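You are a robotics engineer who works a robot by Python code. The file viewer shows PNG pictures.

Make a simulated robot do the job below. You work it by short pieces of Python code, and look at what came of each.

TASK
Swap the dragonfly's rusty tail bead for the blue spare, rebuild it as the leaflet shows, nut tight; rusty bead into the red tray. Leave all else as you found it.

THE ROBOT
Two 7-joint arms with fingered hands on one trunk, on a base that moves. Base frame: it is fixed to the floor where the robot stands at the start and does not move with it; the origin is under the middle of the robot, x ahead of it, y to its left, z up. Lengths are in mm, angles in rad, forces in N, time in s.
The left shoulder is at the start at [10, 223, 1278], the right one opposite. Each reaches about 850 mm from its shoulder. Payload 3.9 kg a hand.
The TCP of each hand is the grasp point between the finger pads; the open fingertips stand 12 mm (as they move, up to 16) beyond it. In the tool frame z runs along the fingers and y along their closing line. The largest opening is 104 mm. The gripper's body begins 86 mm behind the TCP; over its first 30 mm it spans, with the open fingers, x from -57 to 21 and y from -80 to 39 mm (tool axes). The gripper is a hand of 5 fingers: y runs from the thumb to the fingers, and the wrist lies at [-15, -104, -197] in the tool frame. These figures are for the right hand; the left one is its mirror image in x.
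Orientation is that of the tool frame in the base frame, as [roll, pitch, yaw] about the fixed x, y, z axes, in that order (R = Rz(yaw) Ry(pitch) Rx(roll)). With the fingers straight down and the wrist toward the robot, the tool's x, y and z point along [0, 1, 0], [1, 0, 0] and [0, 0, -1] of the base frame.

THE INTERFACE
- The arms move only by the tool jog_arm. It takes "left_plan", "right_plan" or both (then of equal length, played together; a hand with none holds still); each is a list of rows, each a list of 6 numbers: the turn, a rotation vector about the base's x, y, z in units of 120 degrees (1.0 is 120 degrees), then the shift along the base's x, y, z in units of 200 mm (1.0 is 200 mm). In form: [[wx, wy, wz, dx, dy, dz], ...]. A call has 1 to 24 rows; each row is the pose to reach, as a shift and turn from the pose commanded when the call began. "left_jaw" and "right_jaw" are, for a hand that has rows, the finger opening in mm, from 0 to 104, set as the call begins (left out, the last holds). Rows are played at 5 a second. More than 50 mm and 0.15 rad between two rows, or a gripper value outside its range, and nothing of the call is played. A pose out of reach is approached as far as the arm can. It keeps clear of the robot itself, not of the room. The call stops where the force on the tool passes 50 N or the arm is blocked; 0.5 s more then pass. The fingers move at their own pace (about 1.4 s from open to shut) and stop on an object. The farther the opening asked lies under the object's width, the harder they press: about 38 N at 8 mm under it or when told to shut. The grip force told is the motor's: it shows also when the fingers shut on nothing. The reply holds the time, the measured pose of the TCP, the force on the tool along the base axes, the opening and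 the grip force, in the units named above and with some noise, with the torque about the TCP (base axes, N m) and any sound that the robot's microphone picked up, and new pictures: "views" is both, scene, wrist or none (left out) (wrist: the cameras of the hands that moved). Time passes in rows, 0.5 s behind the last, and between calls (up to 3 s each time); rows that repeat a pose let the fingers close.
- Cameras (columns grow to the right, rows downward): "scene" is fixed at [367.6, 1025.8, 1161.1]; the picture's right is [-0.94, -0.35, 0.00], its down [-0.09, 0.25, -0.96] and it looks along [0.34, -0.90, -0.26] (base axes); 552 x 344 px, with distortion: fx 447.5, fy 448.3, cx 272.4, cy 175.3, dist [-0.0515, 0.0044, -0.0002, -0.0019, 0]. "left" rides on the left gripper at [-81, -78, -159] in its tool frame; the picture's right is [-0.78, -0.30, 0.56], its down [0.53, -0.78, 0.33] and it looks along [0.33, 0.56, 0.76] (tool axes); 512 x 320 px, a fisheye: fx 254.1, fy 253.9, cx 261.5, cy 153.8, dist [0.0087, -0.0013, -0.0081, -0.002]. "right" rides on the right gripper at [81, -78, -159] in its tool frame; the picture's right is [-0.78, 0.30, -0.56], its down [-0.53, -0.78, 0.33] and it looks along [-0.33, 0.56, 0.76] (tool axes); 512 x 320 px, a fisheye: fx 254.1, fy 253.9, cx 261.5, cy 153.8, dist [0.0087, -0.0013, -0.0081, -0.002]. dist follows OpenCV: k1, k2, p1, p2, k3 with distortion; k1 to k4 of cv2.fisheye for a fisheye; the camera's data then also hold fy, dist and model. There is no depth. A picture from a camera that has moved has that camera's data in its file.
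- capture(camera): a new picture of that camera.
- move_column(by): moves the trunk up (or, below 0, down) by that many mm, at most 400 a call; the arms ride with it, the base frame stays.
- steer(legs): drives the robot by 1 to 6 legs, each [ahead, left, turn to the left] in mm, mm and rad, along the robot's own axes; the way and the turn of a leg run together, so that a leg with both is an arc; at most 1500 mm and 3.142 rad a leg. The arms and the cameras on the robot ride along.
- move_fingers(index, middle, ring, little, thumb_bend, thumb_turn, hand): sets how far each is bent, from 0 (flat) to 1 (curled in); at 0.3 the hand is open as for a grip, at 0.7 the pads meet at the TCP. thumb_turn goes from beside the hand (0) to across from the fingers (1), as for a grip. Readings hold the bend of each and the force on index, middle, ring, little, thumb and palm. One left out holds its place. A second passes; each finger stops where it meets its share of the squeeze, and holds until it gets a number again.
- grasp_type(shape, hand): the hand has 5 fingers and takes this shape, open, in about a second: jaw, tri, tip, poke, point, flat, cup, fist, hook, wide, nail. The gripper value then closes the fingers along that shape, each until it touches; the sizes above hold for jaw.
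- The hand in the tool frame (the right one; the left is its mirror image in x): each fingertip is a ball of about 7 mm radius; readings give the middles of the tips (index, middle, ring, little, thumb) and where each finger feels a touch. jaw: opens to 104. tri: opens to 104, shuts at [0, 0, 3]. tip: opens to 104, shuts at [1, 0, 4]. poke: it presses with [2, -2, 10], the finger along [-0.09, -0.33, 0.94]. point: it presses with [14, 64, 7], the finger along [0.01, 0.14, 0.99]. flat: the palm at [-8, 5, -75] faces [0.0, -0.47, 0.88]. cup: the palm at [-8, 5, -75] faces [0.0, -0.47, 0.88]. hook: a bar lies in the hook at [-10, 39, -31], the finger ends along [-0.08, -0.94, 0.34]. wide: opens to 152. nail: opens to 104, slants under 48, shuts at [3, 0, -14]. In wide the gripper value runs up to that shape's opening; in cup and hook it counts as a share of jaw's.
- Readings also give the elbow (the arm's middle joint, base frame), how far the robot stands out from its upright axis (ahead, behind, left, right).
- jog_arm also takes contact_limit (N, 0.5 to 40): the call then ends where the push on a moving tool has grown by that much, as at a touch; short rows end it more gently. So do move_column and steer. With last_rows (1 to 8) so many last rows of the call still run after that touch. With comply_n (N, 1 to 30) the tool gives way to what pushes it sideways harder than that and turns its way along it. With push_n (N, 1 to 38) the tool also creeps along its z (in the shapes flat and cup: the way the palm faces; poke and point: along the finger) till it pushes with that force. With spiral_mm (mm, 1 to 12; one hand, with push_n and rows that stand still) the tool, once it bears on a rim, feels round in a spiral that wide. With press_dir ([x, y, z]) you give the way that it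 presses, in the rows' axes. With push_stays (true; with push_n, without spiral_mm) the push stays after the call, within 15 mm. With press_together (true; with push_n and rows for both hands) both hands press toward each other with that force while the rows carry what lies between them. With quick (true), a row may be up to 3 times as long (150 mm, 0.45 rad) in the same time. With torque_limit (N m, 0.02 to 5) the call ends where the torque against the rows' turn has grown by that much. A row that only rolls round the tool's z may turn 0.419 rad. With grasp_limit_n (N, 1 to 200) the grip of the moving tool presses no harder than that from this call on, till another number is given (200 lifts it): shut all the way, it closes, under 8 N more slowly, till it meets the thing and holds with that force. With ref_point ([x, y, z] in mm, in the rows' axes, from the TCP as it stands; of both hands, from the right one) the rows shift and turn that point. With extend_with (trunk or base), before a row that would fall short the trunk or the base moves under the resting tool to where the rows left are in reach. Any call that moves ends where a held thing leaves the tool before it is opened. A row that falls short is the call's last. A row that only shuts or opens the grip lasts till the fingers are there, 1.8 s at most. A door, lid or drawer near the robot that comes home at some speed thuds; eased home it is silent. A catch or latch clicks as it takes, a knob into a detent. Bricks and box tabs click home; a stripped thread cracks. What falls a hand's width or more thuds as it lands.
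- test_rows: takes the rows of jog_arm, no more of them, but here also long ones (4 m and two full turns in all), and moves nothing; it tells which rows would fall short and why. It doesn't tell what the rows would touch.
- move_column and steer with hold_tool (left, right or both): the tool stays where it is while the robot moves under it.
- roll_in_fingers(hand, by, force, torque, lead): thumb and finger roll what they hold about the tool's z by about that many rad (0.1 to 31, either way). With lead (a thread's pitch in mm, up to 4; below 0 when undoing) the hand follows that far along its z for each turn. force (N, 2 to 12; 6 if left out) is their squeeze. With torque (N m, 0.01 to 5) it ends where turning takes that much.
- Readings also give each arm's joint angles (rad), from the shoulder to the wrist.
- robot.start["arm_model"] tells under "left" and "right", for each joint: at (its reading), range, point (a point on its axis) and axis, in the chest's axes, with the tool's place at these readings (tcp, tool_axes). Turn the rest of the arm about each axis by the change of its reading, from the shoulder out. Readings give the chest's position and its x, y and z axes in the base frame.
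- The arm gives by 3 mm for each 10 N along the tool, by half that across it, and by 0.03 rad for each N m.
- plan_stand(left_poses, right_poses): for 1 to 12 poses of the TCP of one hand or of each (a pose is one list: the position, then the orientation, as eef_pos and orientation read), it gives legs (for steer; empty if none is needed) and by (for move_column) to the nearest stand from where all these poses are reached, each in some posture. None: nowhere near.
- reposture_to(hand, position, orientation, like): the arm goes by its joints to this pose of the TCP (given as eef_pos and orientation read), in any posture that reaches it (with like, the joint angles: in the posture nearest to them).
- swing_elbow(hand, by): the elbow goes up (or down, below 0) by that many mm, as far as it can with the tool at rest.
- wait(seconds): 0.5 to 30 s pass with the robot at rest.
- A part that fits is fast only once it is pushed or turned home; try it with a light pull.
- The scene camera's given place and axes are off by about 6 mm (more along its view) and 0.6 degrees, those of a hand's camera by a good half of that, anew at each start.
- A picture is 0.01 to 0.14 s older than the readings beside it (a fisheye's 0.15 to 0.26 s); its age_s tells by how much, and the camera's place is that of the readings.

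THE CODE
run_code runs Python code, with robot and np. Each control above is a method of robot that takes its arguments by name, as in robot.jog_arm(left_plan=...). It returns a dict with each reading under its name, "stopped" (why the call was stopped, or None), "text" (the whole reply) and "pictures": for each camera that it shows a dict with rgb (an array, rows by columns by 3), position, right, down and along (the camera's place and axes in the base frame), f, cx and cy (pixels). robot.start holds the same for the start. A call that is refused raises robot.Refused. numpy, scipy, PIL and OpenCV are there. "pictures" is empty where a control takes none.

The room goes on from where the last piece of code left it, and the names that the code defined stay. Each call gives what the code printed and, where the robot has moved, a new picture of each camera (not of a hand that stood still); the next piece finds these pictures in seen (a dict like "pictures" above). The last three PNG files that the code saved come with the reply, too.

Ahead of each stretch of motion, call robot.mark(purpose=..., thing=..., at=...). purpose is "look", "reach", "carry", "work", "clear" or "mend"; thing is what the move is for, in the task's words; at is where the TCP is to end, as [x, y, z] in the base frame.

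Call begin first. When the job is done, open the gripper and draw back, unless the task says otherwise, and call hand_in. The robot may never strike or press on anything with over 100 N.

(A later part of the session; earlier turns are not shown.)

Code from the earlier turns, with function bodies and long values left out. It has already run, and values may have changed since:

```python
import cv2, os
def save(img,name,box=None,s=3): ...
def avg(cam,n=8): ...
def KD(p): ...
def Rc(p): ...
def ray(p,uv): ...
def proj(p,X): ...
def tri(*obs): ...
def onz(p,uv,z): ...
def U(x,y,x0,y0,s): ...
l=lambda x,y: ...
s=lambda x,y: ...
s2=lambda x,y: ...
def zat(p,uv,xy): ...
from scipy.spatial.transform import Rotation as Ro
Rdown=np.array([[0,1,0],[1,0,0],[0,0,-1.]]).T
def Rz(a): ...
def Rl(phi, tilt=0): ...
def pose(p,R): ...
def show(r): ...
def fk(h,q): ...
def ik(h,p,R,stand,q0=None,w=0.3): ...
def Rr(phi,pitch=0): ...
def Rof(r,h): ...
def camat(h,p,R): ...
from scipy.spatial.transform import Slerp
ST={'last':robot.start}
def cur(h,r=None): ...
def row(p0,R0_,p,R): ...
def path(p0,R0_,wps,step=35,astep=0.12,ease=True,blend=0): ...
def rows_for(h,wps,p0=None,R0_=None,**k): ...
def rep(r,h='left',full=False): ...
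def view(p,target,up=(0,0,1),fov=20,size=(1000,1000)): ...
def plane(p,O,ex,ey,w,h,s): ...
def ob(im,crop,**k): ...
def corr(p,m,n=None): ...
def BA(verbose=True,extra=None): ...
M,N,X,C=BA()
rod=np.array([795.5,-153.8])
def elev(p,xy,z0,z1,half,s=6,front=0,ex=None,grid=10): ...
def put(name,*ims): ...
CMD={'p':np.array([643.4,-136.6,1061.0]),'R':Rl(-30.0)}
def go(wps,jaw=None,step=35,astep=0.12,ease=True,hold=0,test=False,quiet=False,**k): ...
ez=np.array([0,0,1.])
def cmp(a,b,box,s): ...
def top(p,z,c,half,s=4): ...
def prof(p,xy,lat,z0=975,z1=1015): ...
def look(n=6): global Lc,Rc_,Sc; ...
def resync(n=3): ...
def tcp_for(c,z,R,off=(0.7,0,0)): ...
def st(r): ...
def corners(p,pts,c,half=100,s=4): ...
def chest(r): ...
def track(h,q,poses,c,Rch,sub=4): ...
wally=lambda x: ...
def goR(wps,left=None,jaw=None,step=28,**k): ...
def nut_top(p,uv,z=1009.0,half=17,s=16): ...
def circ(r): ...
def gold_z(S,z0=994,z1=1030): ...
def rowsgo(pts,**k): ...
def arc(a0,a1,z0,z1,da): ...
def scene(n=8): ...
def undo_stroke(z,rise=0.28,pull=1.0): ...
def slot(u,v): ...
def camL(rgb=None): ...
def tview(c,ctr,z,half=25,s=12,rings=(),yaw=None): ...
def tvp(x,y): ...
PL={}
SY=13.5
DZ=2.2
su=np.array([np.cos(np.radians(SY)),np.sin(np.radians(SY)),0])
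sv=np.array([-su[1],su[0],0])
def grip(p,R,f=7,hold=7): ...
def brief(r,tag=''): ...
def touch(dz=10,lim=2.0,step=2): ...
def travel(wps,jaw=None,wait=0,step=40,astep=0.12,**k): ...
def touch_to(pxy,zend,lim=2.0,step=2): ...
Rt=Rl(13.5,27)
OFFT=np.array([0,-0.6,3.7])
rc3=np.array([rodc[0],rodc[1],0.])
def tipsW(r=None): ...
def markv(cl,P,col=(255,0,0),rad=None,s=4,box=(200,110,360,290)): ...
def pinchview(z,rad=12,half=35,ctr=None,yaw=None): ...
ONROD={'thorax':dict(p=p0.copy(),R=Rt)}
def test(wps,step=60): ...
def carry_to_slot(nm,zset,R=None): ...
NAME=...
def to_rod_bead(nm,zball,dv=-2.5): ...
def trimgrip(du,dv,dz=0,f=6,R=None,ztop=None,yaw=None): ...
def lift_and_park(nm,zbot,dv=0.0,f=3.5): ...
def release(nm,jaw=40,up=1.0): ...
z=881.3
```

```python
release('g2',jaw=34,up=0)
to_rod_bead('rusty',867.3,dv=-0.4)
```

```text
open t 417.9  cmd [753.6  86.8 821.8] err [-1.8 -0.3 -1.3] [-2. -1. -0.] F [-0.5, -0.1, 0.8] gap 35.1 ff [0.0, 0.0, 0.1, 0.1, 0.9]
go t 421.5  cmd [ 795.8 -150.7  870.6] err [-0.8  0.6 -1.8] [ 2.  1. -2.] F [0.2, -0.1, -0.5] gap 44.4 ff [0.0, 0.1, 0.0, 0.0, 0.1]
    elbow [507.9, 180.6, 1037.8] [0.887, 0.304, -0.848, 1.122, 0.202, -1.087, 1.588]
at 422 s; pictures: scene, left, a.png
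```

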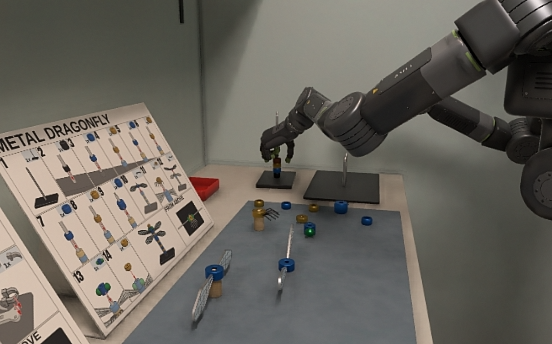

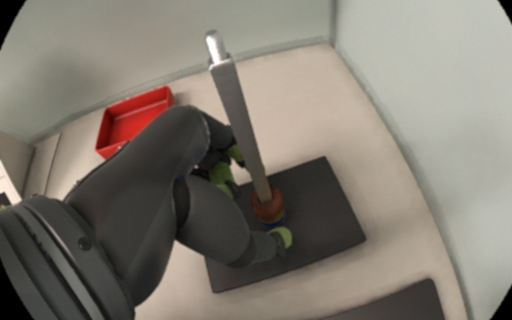

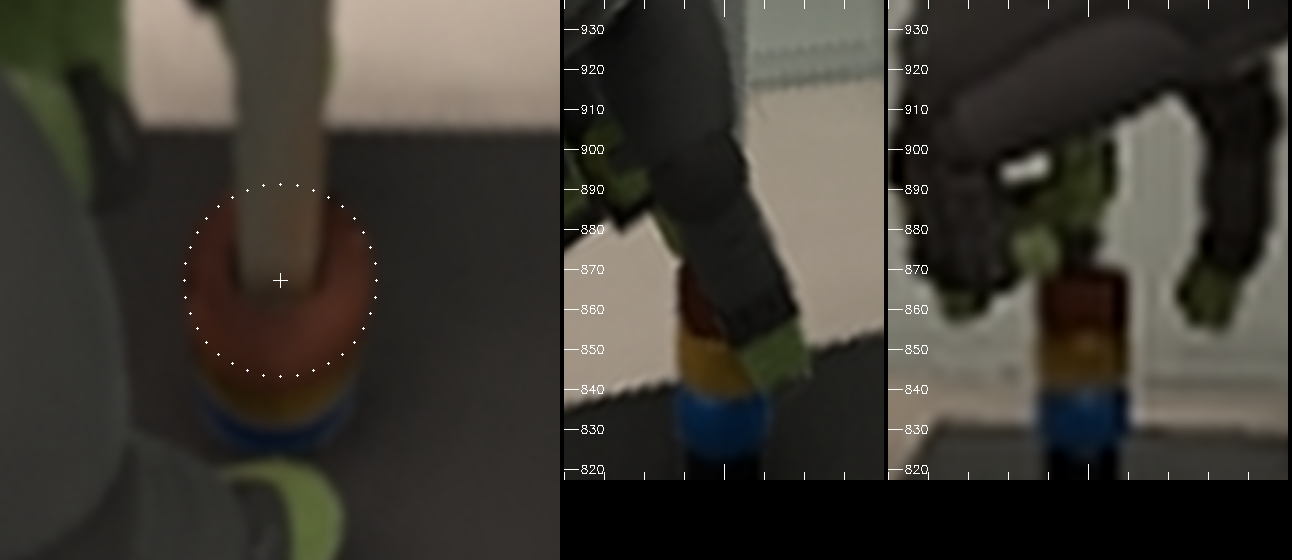

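```python
cl=camL(ST['Lraw']['rgb'])
a=tview(cl,(958,30),828,90,4,yaw=0)
b=tview(Rc_,(958,30),828-DZ,90,4,yaw=0)
put('a.png',a,b)
p0=CMD['p'].copy()
for ph in (13.5,30,45,60):
  for tl in (10,20):
    R_=Rl(ph,tl);q=tcp_for((955,30),815,R_,OFFT)
    t=test([(p0+[0,0,160],Rt),(q+[-40,-30,150],R_),(q+[0,0,50],R_),(q,R_)])
    print(ph,tl,t[:260].replace('\n',' | '))
```

```text
13.5 10 left hand would fall short: row 8, 9 (row 8: the arm is stretched; short by 14.0 mm and 0.0 rad; the last pose is in reach with the trunk moved by -150.0 mm; with extend_with the robot looks for a place from which the rows are in reach) | left fingertips at the 
13.5 20 left hand would fall short: row 9 (row 9: the arm is stretched; short by 36.0 mm and 0.0 rad; the last pose is in reach with the trunk moved by -150.0 mm; with extend_with the robot looks for a place from which the rows are in reach) | left fingertips at the las
30 10 left hand would fall short: row 8, 9 (row 8: joint 4 at its end (1 is at the shoulder); short by 35.0 mm and 0.0 rad; the last pose is in reach with the trunk moved by -200.0 mm; with extend_with the robot looks for a place from which the rows are in reach) | le
30 20 left hand would fall short: row 9 (row 9: the arm is stretched; short by 35.0 mm and 0.0 rad; the last pose is in reach with the trunk moved by -150.0 mm; with extend_with the robot looks for a place from which the rows are in reach) | left fingertips at the las
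45 10 left hand would fall short: row 7, 8, 9 (row 7: the arm is stretched; short by 17.0 mm and 0.017 rad; the last pose is in reach with the trunk moved by -200.0 mm; with extend_with the robot looks for a place from which the rows are in reach) | left fingertips at
45 20 left hand would fall short: row 8, 9 (row 8: the arm is stretched; short by 9.0 mm and 0.0 rad; the last pose is in reach with the trunk moved by -150.0 mm; with extend_with the robot looks for a place from which the rows are in reach) | left fingertips at the l
60 10 left hand would fall short: row 6, 7, 8, 9 (row 6: the arm is stretched; short by 8.0 mm and 0.035 rad; the last pose is in reach with the trunk moved by -250.0 mm; with extend_with the robot looks for a place from which the rows are in reach) | left fingertips 
60 20 left hand would fall short: row 8, 9 (row 8: joint 4 at its end (1 is at the shoulder); short by 59.0 mm and 0.0 rad; the last pose is in reach with the trunk moved by -200.0 mm; with extend_with the robot looks for a place from which the rows are in reach) | le
at 422 s; pictures: scene, a.png
```

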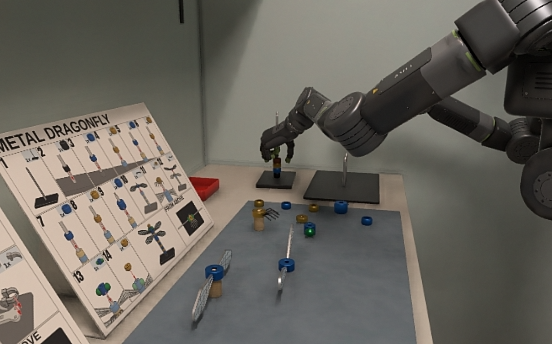

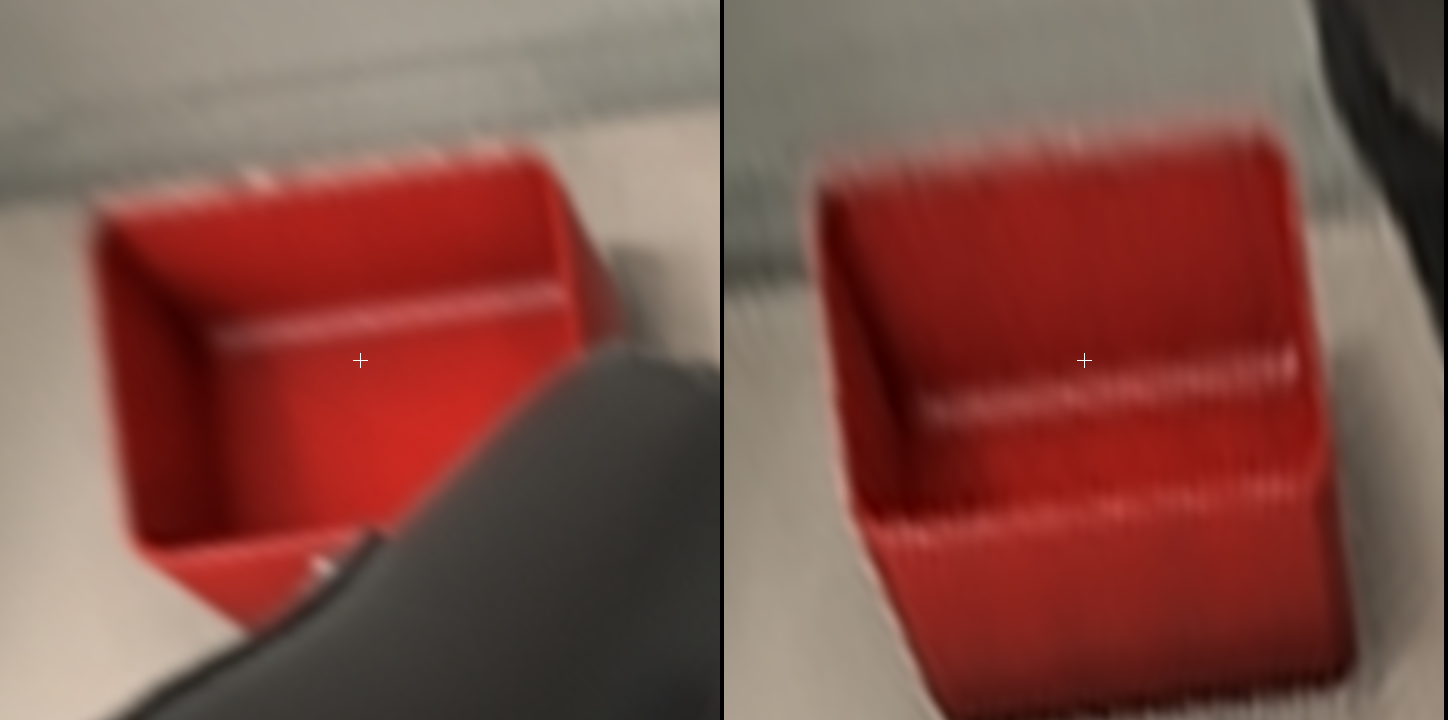

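```python
import re
def Rlp(phi,tilt,pitch): return Rz(phi)@Ro.from_euler('y',-pitch,degrees=True).as_matrix()@Ro.from_euler('x',-tilt,degrees=True).as_matrix()@Rdown
def short(wps):
    t=test(wps,step=90)
    if t.startswith('every row'): return 0
    m=re.search(r'short by ([\d.]+) mm and ([\d.]+) rad',t);rows=re.search(r'fall short: row ([\d, ]+)',t)
    return (m.group(1),m.group(2),rows.group(1)) if m else t[:100]
for ph in (0,15,30,45,60):
  for tl,pt in ((27,0),(35,0),(27,10),(15,15),(27,20),(10,25)):
    R_=Rlp(ph,tl,pt);q=tcp_for((954,52),822,R_,OFFT)
    print(ph,tl,pt,short([(p0+[0,0,160],Rt),(q+[-50,-30,120],R_),(q+[-5,0,35],R_),(q,R_)]),end=' ; ')
  print()
```

```text
0 27 0 ('29.0', '0.0', '6 ') ; 0 35 0 ('34.0', '0.0', '6 ') ; 0 27 10 0 ; 0 15 15 0 ; 0 27 20 0 ; 0 10 25 0 ; 
15 27 0 0 ; 15 35 0 0 ; 15 27 10 0 ; 15 15 15 0 ; 15 27 20 0 ; 15 10 25 0 ; 
30 27 0 0 ; 30 35 0 0 ; 30 27 10 0 ; 30 15 15 0 ; 30 27 20 0 ; 30 10 25 ('8.0', '0.0', '6 ') ; 
45 27 0 0 ; 45 35 0 0 ; 45 27 10 0 ; 45 15 15 ('39.0', '0.0', '6 ') ; 45 27 20 0 ; 45 10 25 ('69.0', '0.0', '6 ') ; 
60 27 0 ('31.0', '0.0', '6 ') ; 60 35 0 0 ; 60 27 10 ('38.0', '0.0', '7 ') ; 60 15 15 ('25.0', '0.035', '6, 7 ') ; 60 27 20 ('53.0', '0.0', '7 ') ; 60 10 25 ('56.0', '0.087', '6, 7 ') ;
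at 422 s; pictures: scene
```

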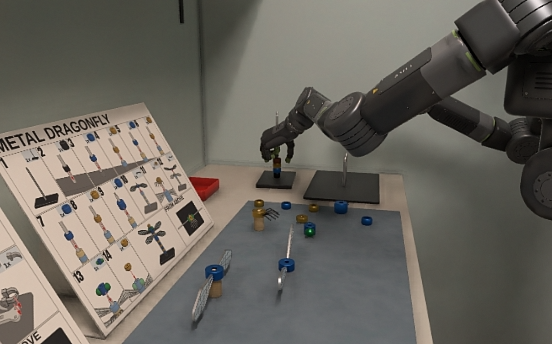

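```python
Rtr=Rl(30,27)
for xy in ((954,48),(956,45),(958,42)):
  for zb in (822,817):
    q=tcp_for(xy,zb,Rtr,OFFT);print(xy,zb,short([(p0+[0,0,160],Rt),(q+[-50,-30,120],Rtr),(q+[-5,0,35],Rtr),(q,Rtr)]))
r=trimgrip(0,0,f=3.5)
z=867.3
put('a.png',pinchview(871,12),elev(Rc_,rod,z-50,z+70,40,4),elev(Sc,rod,z-50,z+70,50,4))
```

```text
(954, 48) 822 0
(954, 48) 817 0
(956, 45) 822 0
(956, 45) 817 0
(958, 42) 822 0
(958, 42) 817 ('4.0', '0.0', '6 ')
grip t 423.9  cmd [ 795.8 -150.7  870.6] err [-1.9  1.5 -2.2] [ 2.  1. -1.] F [0.7, 0.6, 0.5] gap 15.9 ff [5.4, 0.0, 0.1, 0.0, 3.7]
   M [-0.03, 0.0, 0.03] tips [[-1.0, 15.0, 4.6], [7.8, -3.8, -53.6], [0.2, -19.6, 2.8]] touch [[-0.9, 9.9, 5.0], None, None, None, [-0.7, -14.1, 2.8]]
[507.9, 180.6, 1037.8]
at 424 s; pictures: scene, left, a.png
```

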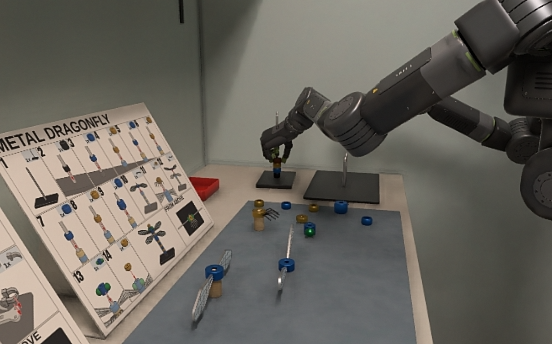

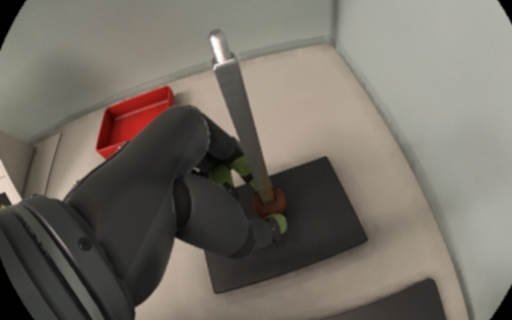

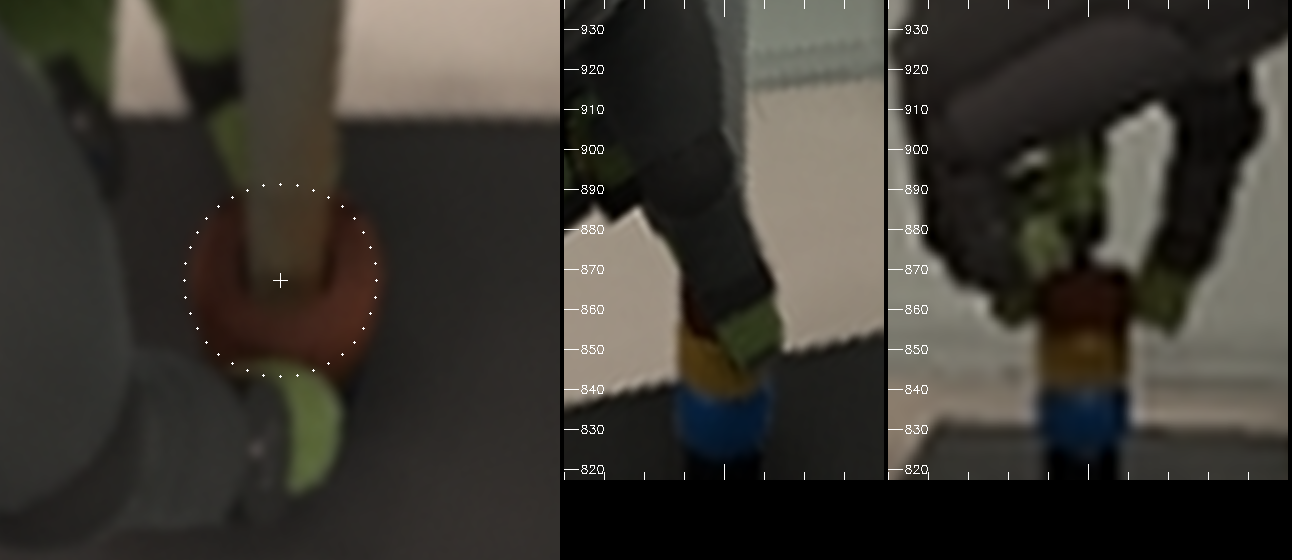

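```python
p0=CMD['p'].copy();ONROD['rusty']=dict(p=p0.copy(),R=Rt)
q=tcp_for((956,45),822,Rtr,OFFT)
top=p0-1.5*sv;top[2]=1008.2+13.6+9
d=q-top;d[2]=0;d/=np.linalg.norm(d)
robot.mark(purpose='carry',thing='rusty tail bead',at=[float(x) for x in q])
r=travel([(p0+[0,0,10],Rt,9),(top,Rt,20),(top+30*d+[0,0,2],Rt,28),(q-35*d+[0,0,100],Rtr,42),(q+[0,0,50],Rtr,32),(q+[0,0,22],Rtr,16)]);st(r)
look(4)
cl=camL(ST['Lraw']['rgb'])
put('a.png',tview(cl,(958,30),828,90,4,yaw=0),cv2.resize(Sc['rgb'][140:220,170:270],None,fx=8,fy=8,interpolation=cv2.INTER_CUBIC))
put('b.png',cv2.resize(Rc_['rgb'][30:150,20:180],None,fx=6,fy=6,interpolation=cv2.INTER_CUBIC))
```

```text
go t 428.9  cmd [955.7  46.8 847.3] err [-0.9  0.8 -2.6] [ 4.  4. -2.] F [0.7, 0.0, 0.2] gap 17.0 ff [3.7, 0.1, 0.1, 0.0, 3.6]
    elbow [537.1, 199.1, 1085.0] [1.042, 0.387, -0.674, 0.466, 0.314, -0.717, 1.368]
   M [-0.01, 0.0, 0.02] tips [[-0.1, 14.7, 4.5], [7.8, -3.8, -53.6], [0.0, -20.9, 2.4]] touch [[-1.4, 8.9, 5.2], None, None, None, [-1.8, -14.6, 3.6]]
at 429 s; pictures: scene, left, a.png, b.png
```

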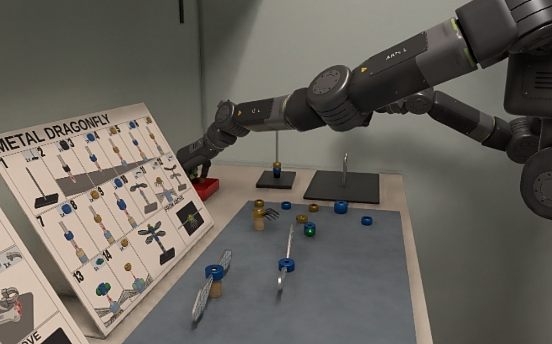

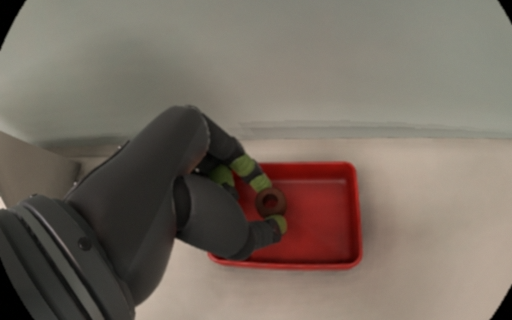

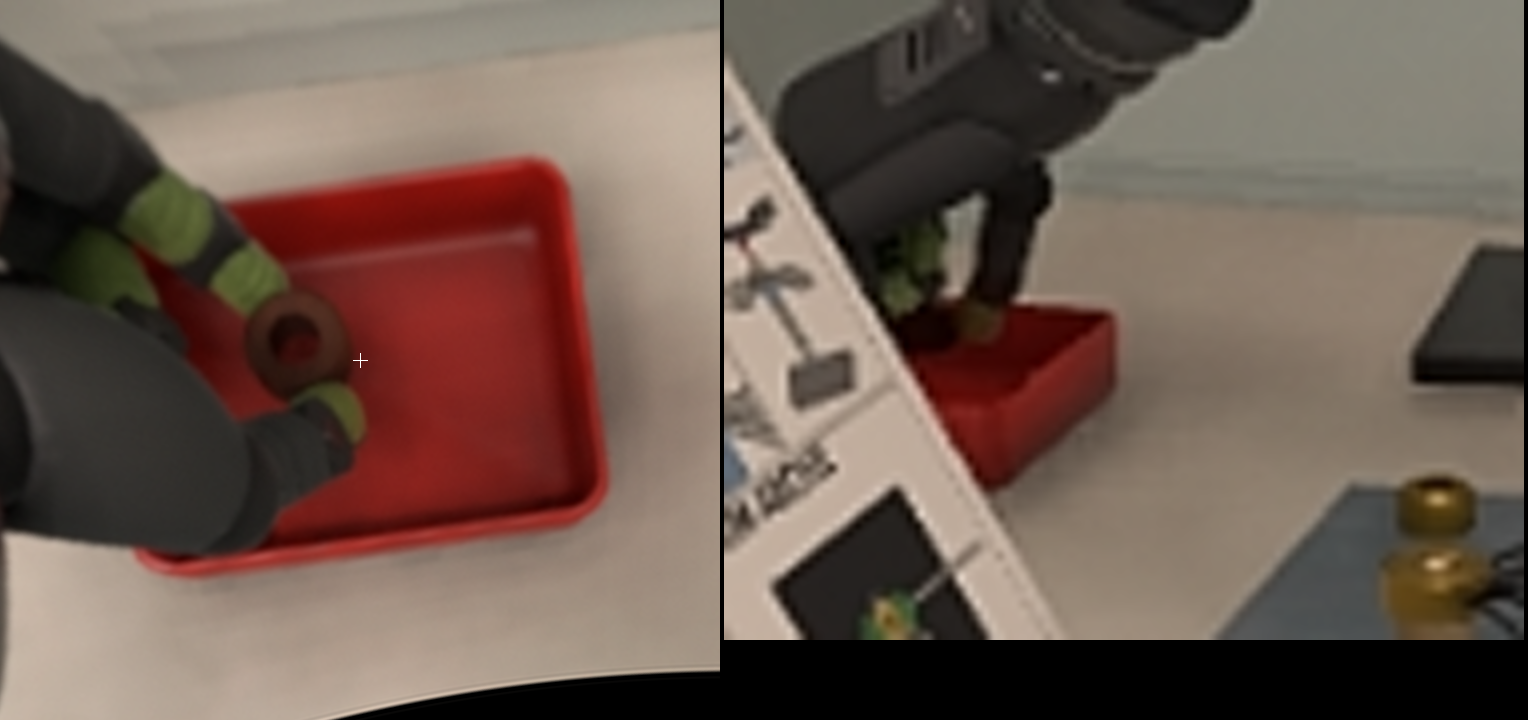

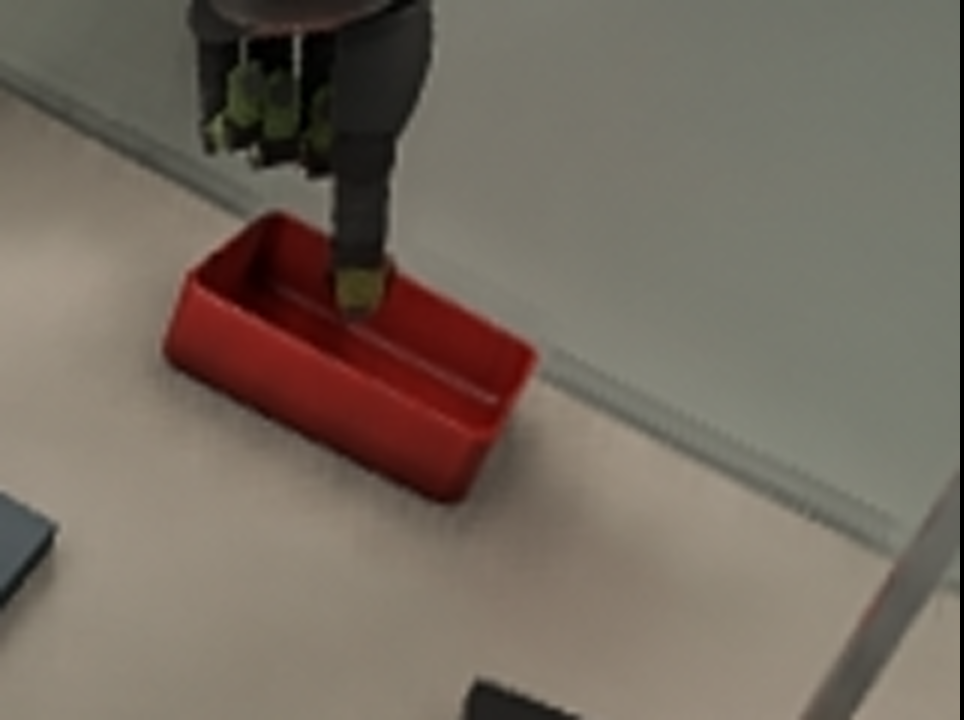

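```python
p0=CMD['p'].copy();R=CMD['R']
pts=[(np.array([p0[0]-1*min(1,k/3),p0[1],z]),R) for k,z in enumerate((844,839.5,835,830.5,827,824.5,822.5,820.5,818.5,817))]
print(robot.test_rows(left_plan=[row(CMD['p'],R,p,R_) for p,R_ in pts])['text'][:200])
r=rowsgo(pts,contact_limit=1.8);brief(r);st(r)
look(4)
put('b.png',cv2.resize(Rc_['rgb'][30:150,20:180],None,fx=6,fy=6,interpolation=cv2.INTER_CUBIC))
```

```text
every row is in reach
left fingertips at the last pose, as now bent (base frame): [[967.0, 53.0, 812.0], [934.0, 73.0, 860.0], [923.0, 88.0, 860.0], [916.0, 98.0, 859.0], [936.0, 36.0, 813.0]]
 t 431.4 stopped in row 10 (left hand): the force on the tool changed by as much as was asked; the commanded pose now lies on the row's line, as far along as the tool got cmd [954.8  48.  818.7] err [0. 0. 0.] [0. 0. 0.] F [0.6, 0.6, 0.2] gap 17.1 ff [3.8, 0.0, 1.1, 0.0, 3.4]
   M [0.03, -0.02, -0.02] tips [[-1.3, 14.9, 3.9], [7.9, -4.0, -52.5], [-1.3, -19.7, 3.0]] touch [[-0.7, 10.6, 4.8], None, [32.7, 10.5, -36.4], None, [-3.1, -13.9, 4.1]]
at 431 s; pictures: scene, left, b.png
```

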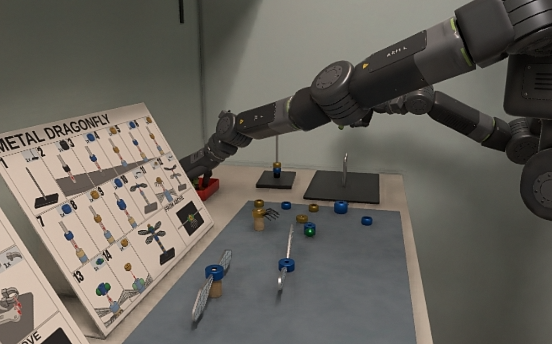

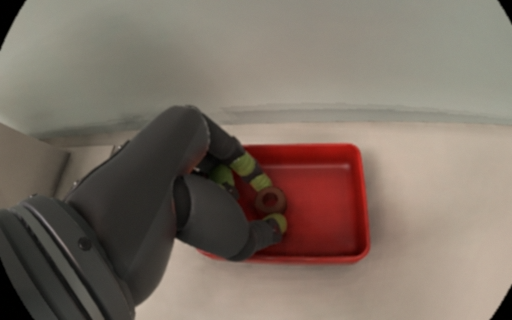

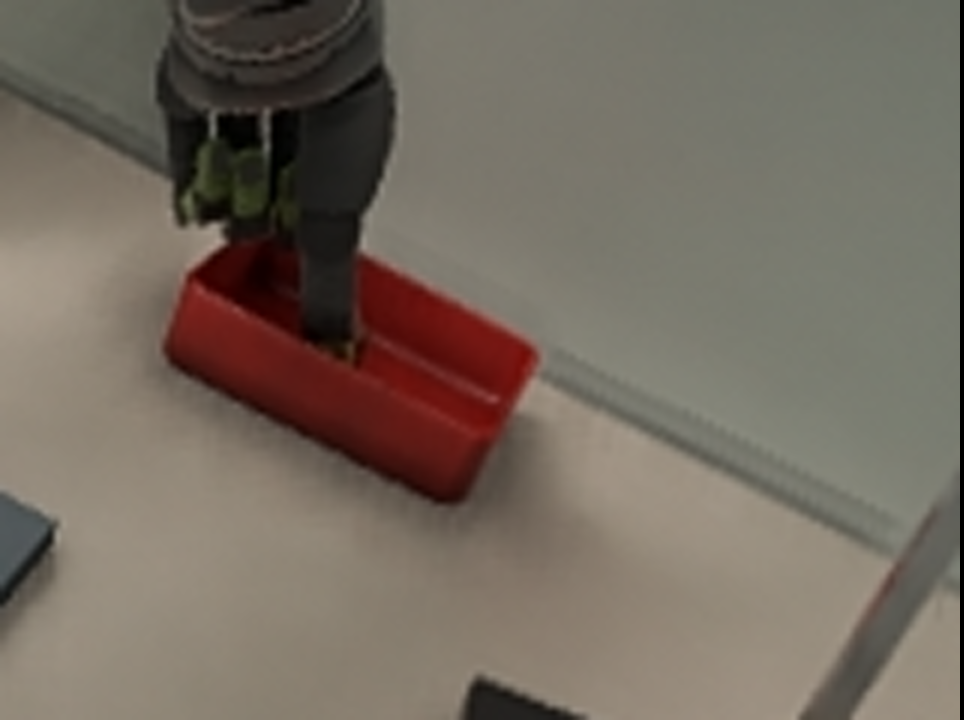

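```python
p0=CMD['p'].copy();R=CMD['R']
robot.mark(purpose='clear',thing='rusty tail bead',at=[float(p0[0]-10),float(p0[1]),float(p0[2]+45)])
r=rowsgo([(p0+[0,0,1.5],R),(p0+[0,0,2.5],R),(p0+[0,0,3],R)],left_jaw=30);brief(r,'open');st(r)
for ph in (13.5,0,-15,-30):
    R_=Rl(ph,27);q=tcp_for(X['spare'],819,R_,OFFT)
    print(ph,short([(p0+[-10,0,50],R),(p0+[-150,20,100],R),(q+[60,10,90],R_),(q+[0,12,25],R_),(q,R_),(q-[4,0,3],R_)]))
```

```text
open t 432.5  cmd [954.8  48.  821.7] err [-1.2 -1.  -0.7] [-2. -1.  0.] F [0.0, 0.7, -0.1] gap 30.8 ff [0.1, 0.0, 0.0, 0.1, 0.0]
   M [-0.02, 0.0, -0.01] tips [[-1.2, 22.1, 4.6], [7.6, -3.3, -50.8], [0.2, -23.1, 3.3]] touch None
13.5 ('4.0', '0.0', '6 ')
0 0
-15 0
-30 0
at 433 s; pictures: scene, left
```

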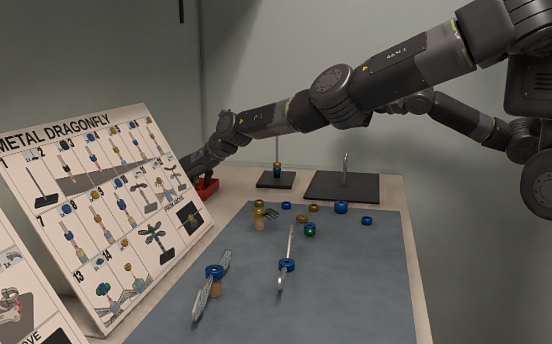

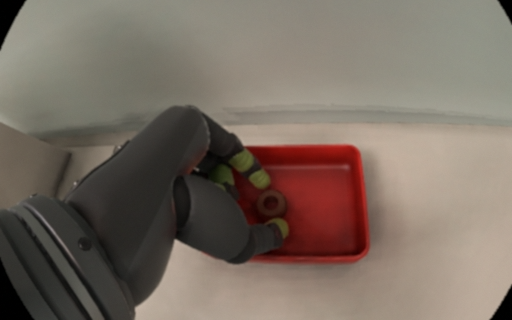

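```python
p0=CMD['p'].copy();R=CMD['R'];PH=-10
Rs_=Rl(PH,27);q=tcp_for(X['spare'],819.2,Rs_,OFFT);zt=Rs_[:,2]
robot.mark(purpose='reach',thing='blue spare bead',at=[float(x) for x in q])
r=travel([(p0+[-2,0,30],R,14),(p0+[-40,5,70],R,30),(p0+[-150,20,90],Rl(22,27),45),(q+[70,15,80],Rs_,45),(q-45*zt+[5,0,0],Rs_,30),(q-22*zt,Rs_,12)],jaw=44)
look(6)
cl=camL(ST['Lraw']['rgb'])
put('a.png',tview(cl,X['spare'],820.8,35,8,rings=(12,),yaw=PH))
put('b.png',cv2.resize(Rc_['rgb'][30:200,20:240],None,fx=4,fy=4,interpolation=cv2.INTER_CUBIC))
```

```text
go t 437.3  cmd [495.9 121.3 842.1] err [-1.3 -1.1  0.9] [-9.  0.  7.] F [-0.4, 0.1, -0.2] gap 43.5 ff [0.1, 0.0, 0.0, 0.1, 0.0]
    elbow [398.8, 515.4, 1136.7] [-0.237, 1.337, -0.682, 2.391, -0.166, -0.815, 2.058]
at 437 s; pictures: scene, left, a.png, b.png
```

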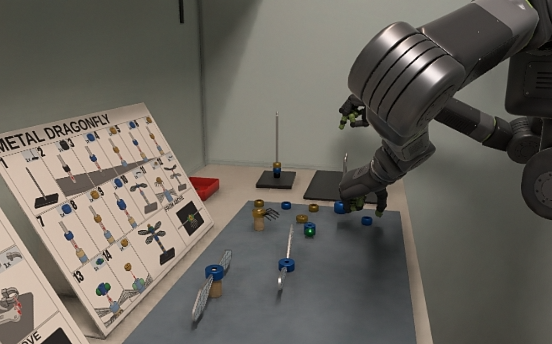

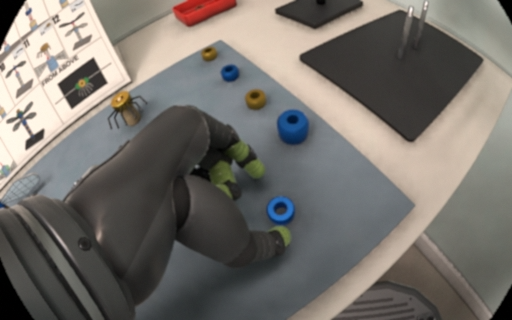

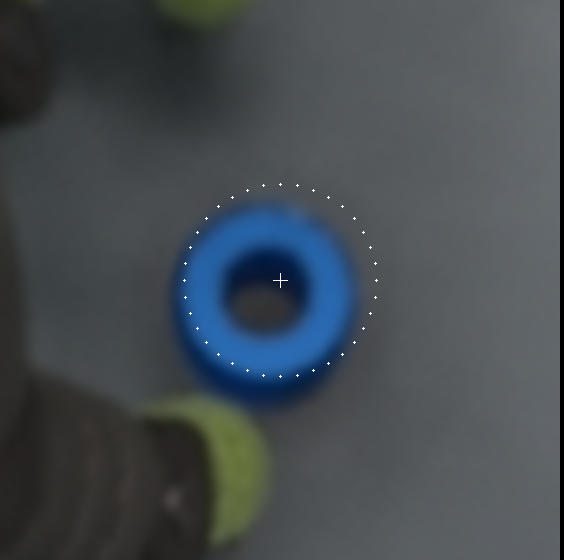

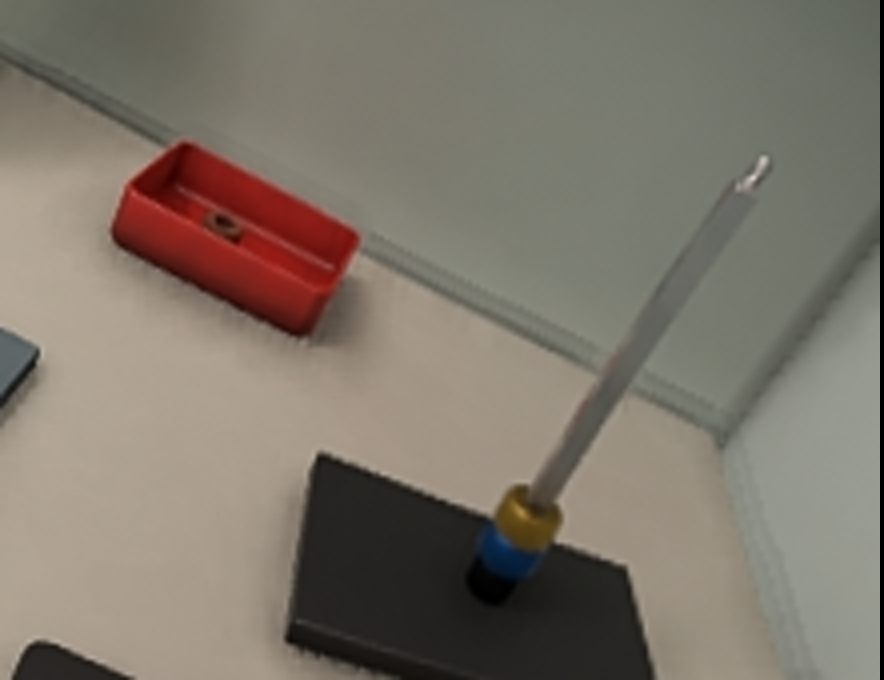

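```python
def uv(ph): a=np.radians(ph);return np.array([np.cos(a),np.sin(a),0]),np.array([-np.sin(a),np.cos(a),0])
u_,v_=uv(PH)
c=X['spare']+1.75*v_-1.0*u_
q=tcp_for(c,818.7,Rs_,OFFT)
robot.mark(purpose='reach',thing='blue spare bead',at=[float(x) for x in q])
r=travel([(q-5*zt,Rs_,5),(q,Rs_,2.2)],contact_limit=1.8);st(r)
look(6)
put('a.png',pinchview(820.8,12,yaw=PH),elev(Sc,c[:2],790,860,45,7))
```

```text
go t 438.9  cmd [493.5 113.3 822. ] err [-1.3 -0.4  1.4] [-9.  0.  7.] F [0.3, 0.1, 0.6] gap 43.5 ff [0.0, 0.0, 0.1, 0.1, 0.1]
    elbow [391.4, 509.5, 1112.3] [-0.223, 1.25, -0.709, 2.337, -0.187, -0.813, 2.007]
   M [0.01, 0.02, -0.04] tips [[-0.4, 28.7, 3.7], [9.2, -3.5, -47.4], [0.0, -29.8, 3.2]] touch None
at 439 s; pictures: scene, left, a.png
```

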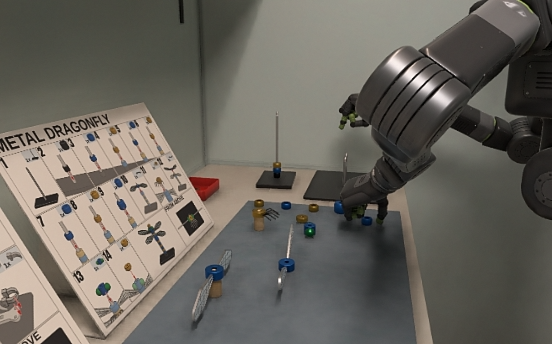

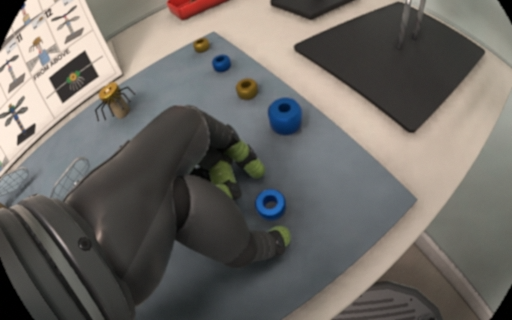

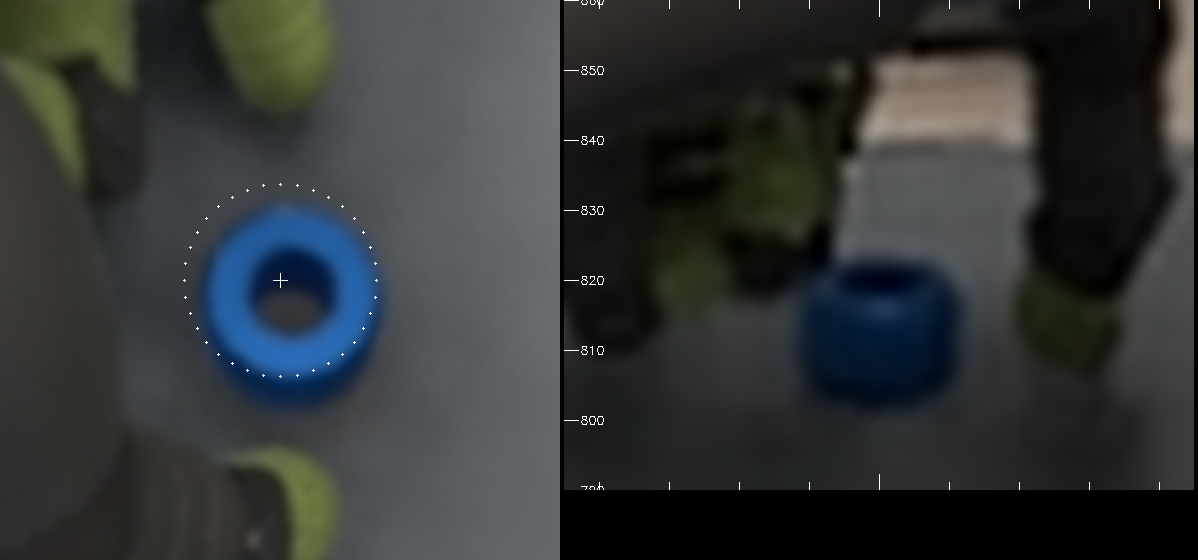

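```python
def trim(du,dv,dz=0,jaw=None,yaw=None,ks=(0.3,0.7,1),**k):
    u_,v_=uv(SY if yaw is None else yaw);p0=CMD['p'].copy();pg=p0+du*u_+dv*v_+dz*ez
    if jaw is not None: k['left_jaw']=jaw
    r=rowsgo([(p0+(pg-p0)*k_,CMD['R']) for k_ in ks],**k);brief(r,'trim');print(r['left_elbow']);look(6);return r
r=trim(0,-1.7,-2.8,jaw=30,yaw=PH);st(r)
put('a.png',pinchview(820.8,12,yaw=PH),elev(Sc,c[:2],790,860,45,7))
```

```text
trim t 440.5  cmd [493.2 111.7 819.2] err [-0.7 -1.6  1.5] [-9.  0.  7.] F [0.3, 1.2, 1.0] gap 27.3 ff [0.0, 0.0, 0.0, 0.0, 1.4]
[390.2, 507.8, 1106.7]
   M [0.03, 0.05, -0.02] tips [[-0.9, 21.9, 4.6], [9.3, -4.7, -48.4], [0.2, -23.0, 2.2]] touch [None, None, None, None, [6.4, -25.0, 12.0]]
at 441 s; pictures: scene, left, a.png
```

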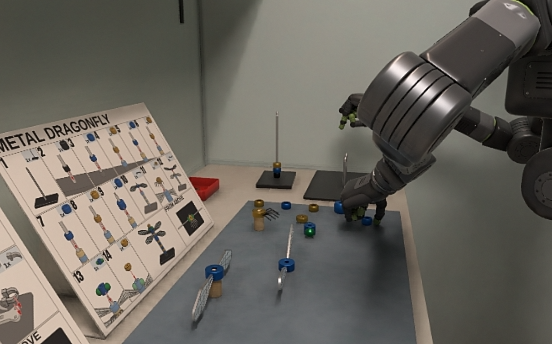

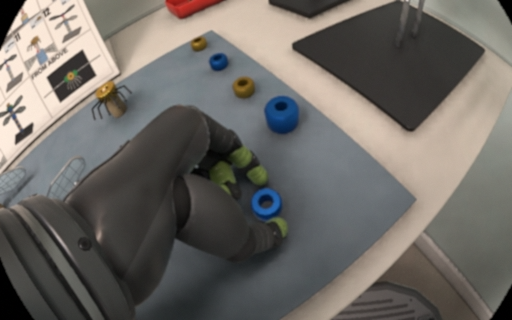

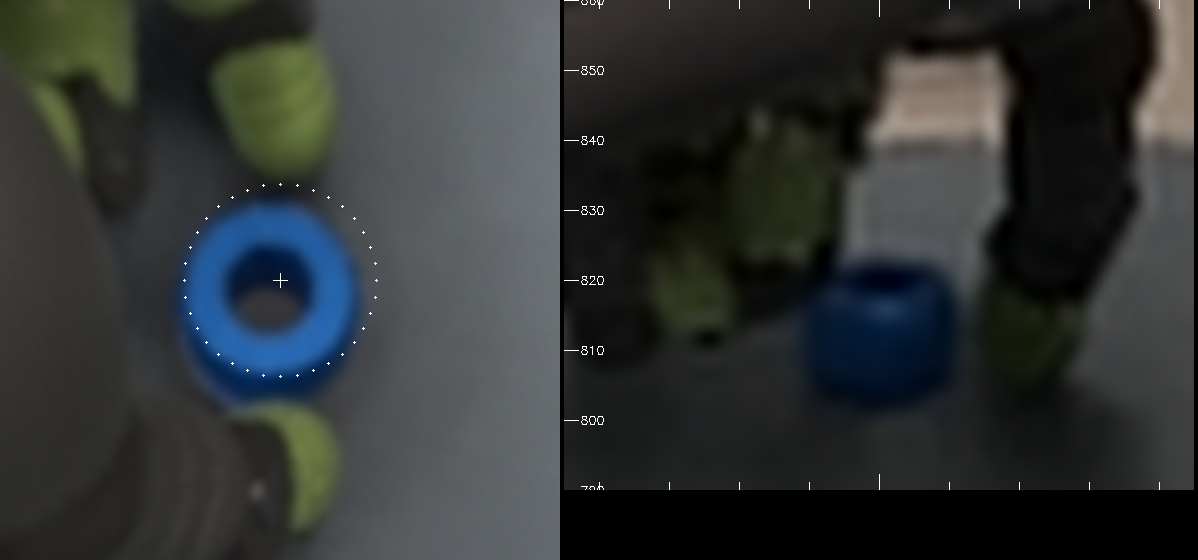

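```python
p0=CMD['p'].copy();pg=p0+1.3*v_+0.7*ez
r=rowsgo([(pg,Rs_)]*5,left_jaw=0,grasp_limit_n=3.5);brief(r,'grip');st(r)
look(6)
put('a.png',pinchview(820.8,12,yaw=PH),elev(Sc,c[:2],790,860,45,7))
```

```text
grip t 441.8  cmd [493.5 112.9 819.9] err [-1.5  0.1  1.3] [-9.  0.  7.] F [-0.3, 0.5, 0.5] gap 14.5 ff [5.0, 0.0, 0.0, 0.0, 5.3]
   M [-0.01, -0.02, 0.0] tips [[-0.6, 16.0, 5.1], [9.2, -4.4, -51.9], [0.7, -16.8, 3.5]] touch [[0.3, 11.4, 4.2], None, None, None, [0.8, -11.9, 4.3]]
at 442 s; pictures: scene, left, a.png
```

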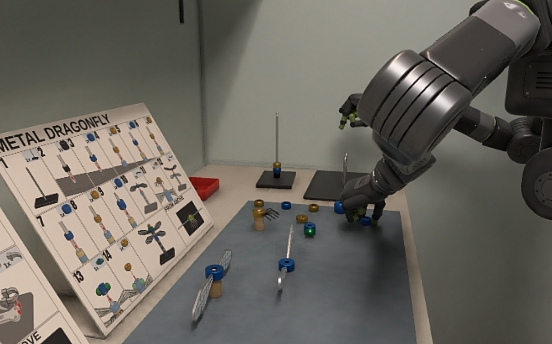

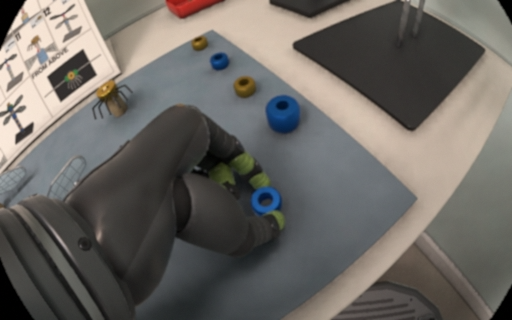

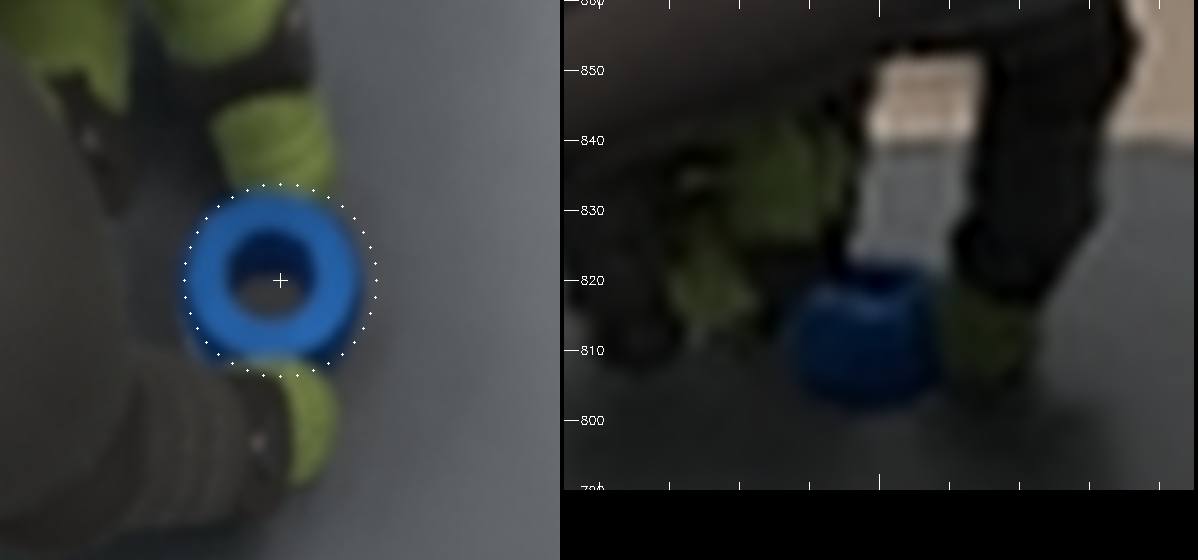

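```python
def to_rod_top(nm,h,du=-0.5,dv=-2.5,clear=3.5,zend=None):
    p0=CMD['p'].copy();R0=CMD['R'].copy()
    tg=tcp_for(rc3+du*su+dv*sv,0,Rt,OFFT);tg[2]=1008.2+h+clear+1
    robot.mark(purpose='carry',thing=NAME[nm],at=[float(tg[0]),float(tg[1]),float(zend)])
    a=tg+75*sv-25*su+[0,0,4]
    mid=p0+0.3*(a-p0);mid[2]=max(mid[2],p0[2]+75)
    r=travel([(p0+[0,0,22],R0,14),(mid,Rt if abs(np.trace(R0@Rt.T)-3)<1e-3 else Slerp([0,1],Ro.from_matrix([R0,Rt]))(0.4).as_matrix(),38),(a,Rt,44),(tg+25*sv+[0,0,4],Rt,26),(tg+5*sv+[0,0,1],Rt,11),(tg,Rt,4)]);st(r)
    look(6);topview()
def topview(z0=980,z1=1050,s=9):
    T=tipsW();zt_=(T[0][2]+T[1][2])/2+4
    put('a.png',pinchview(zt_,11.3,half=25),elev(Rc_,rod,z0,z1,25,s),elev(Sc,rod,z0,z1,30,s))
to_rod_top('spare',14.4,zend=871.4)
```

```text
go t 446.1  cmd [ 795.9 -152.9 1027.1] err [-2.   0.4  0.7] [ -2. -10.   1.] F [-0.1, -0.6, -0.4] gap 13.3 ff [5.0, 0.1, 0.0, 0.0, 5.2]
    elbow [540.3, 177.9, 1092.1] [1.082, 0.332, -0.766, 1.316, 0.325, -1.421, 1.487]
   M [0.03, 0.0, 0.0] tips [[-1.4, 14.7, 4.6], [9.6, -4.7, -54.0], [1.9, -16.7, 4.1]] touch [[-0.2, 11.1, 4.0], None, None, None, [0.1, -11.3, 4.1]]
at 446 s; pictures: scene, left, a.png
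```

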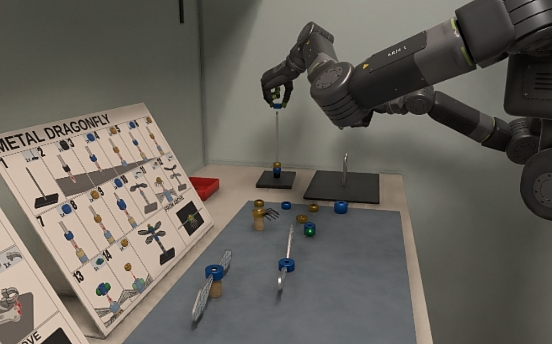

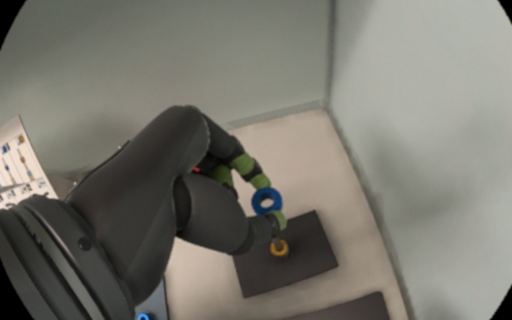

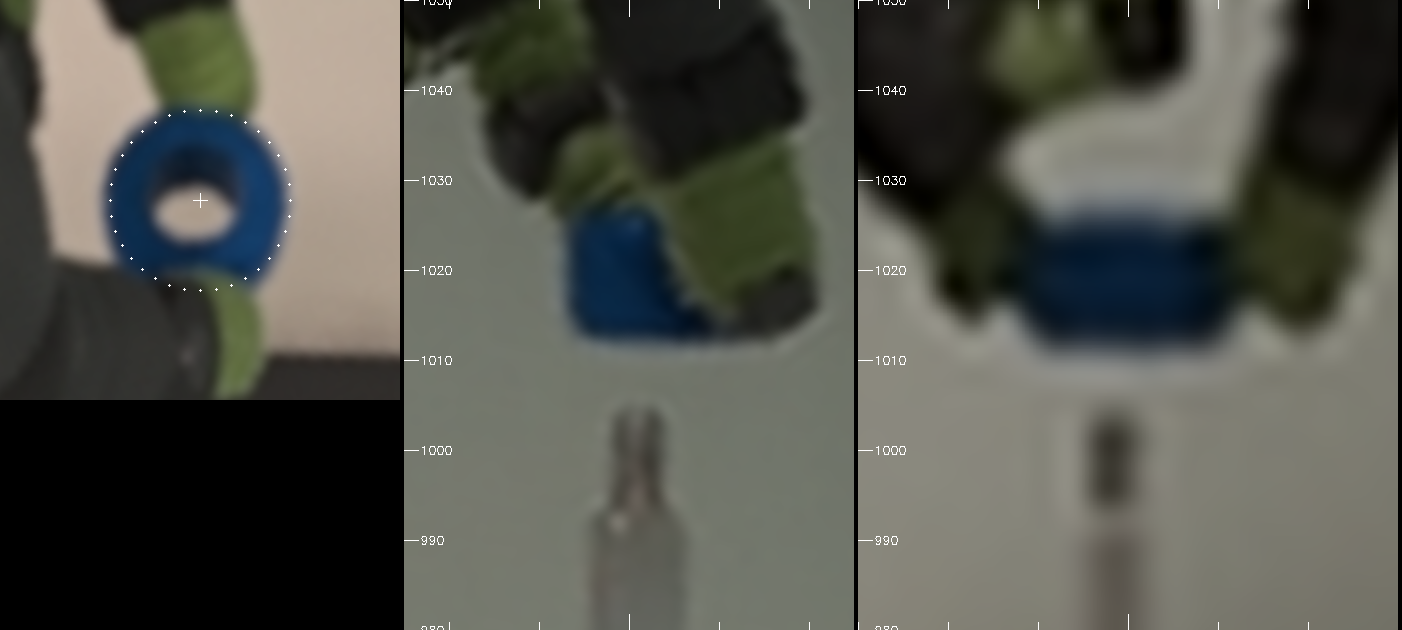

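```python
r=trim(1.6,3.7,-5,ks=(0.25,0.6,0.88,1));topview()
```

```text
trim t 447.2  cmd [ 796.5 -148.9 1022.1] err [-0.4 -1.4  0.4] [-1. -8.  1.] F [0.1, -0.3, 0.4] gap 13.3 ff [5.1, 0.0, 0.0, 0.1, 5.1]
[539.1, 184.9, 1088.1]
at 447 s; pictures: scene, left, a.png
```

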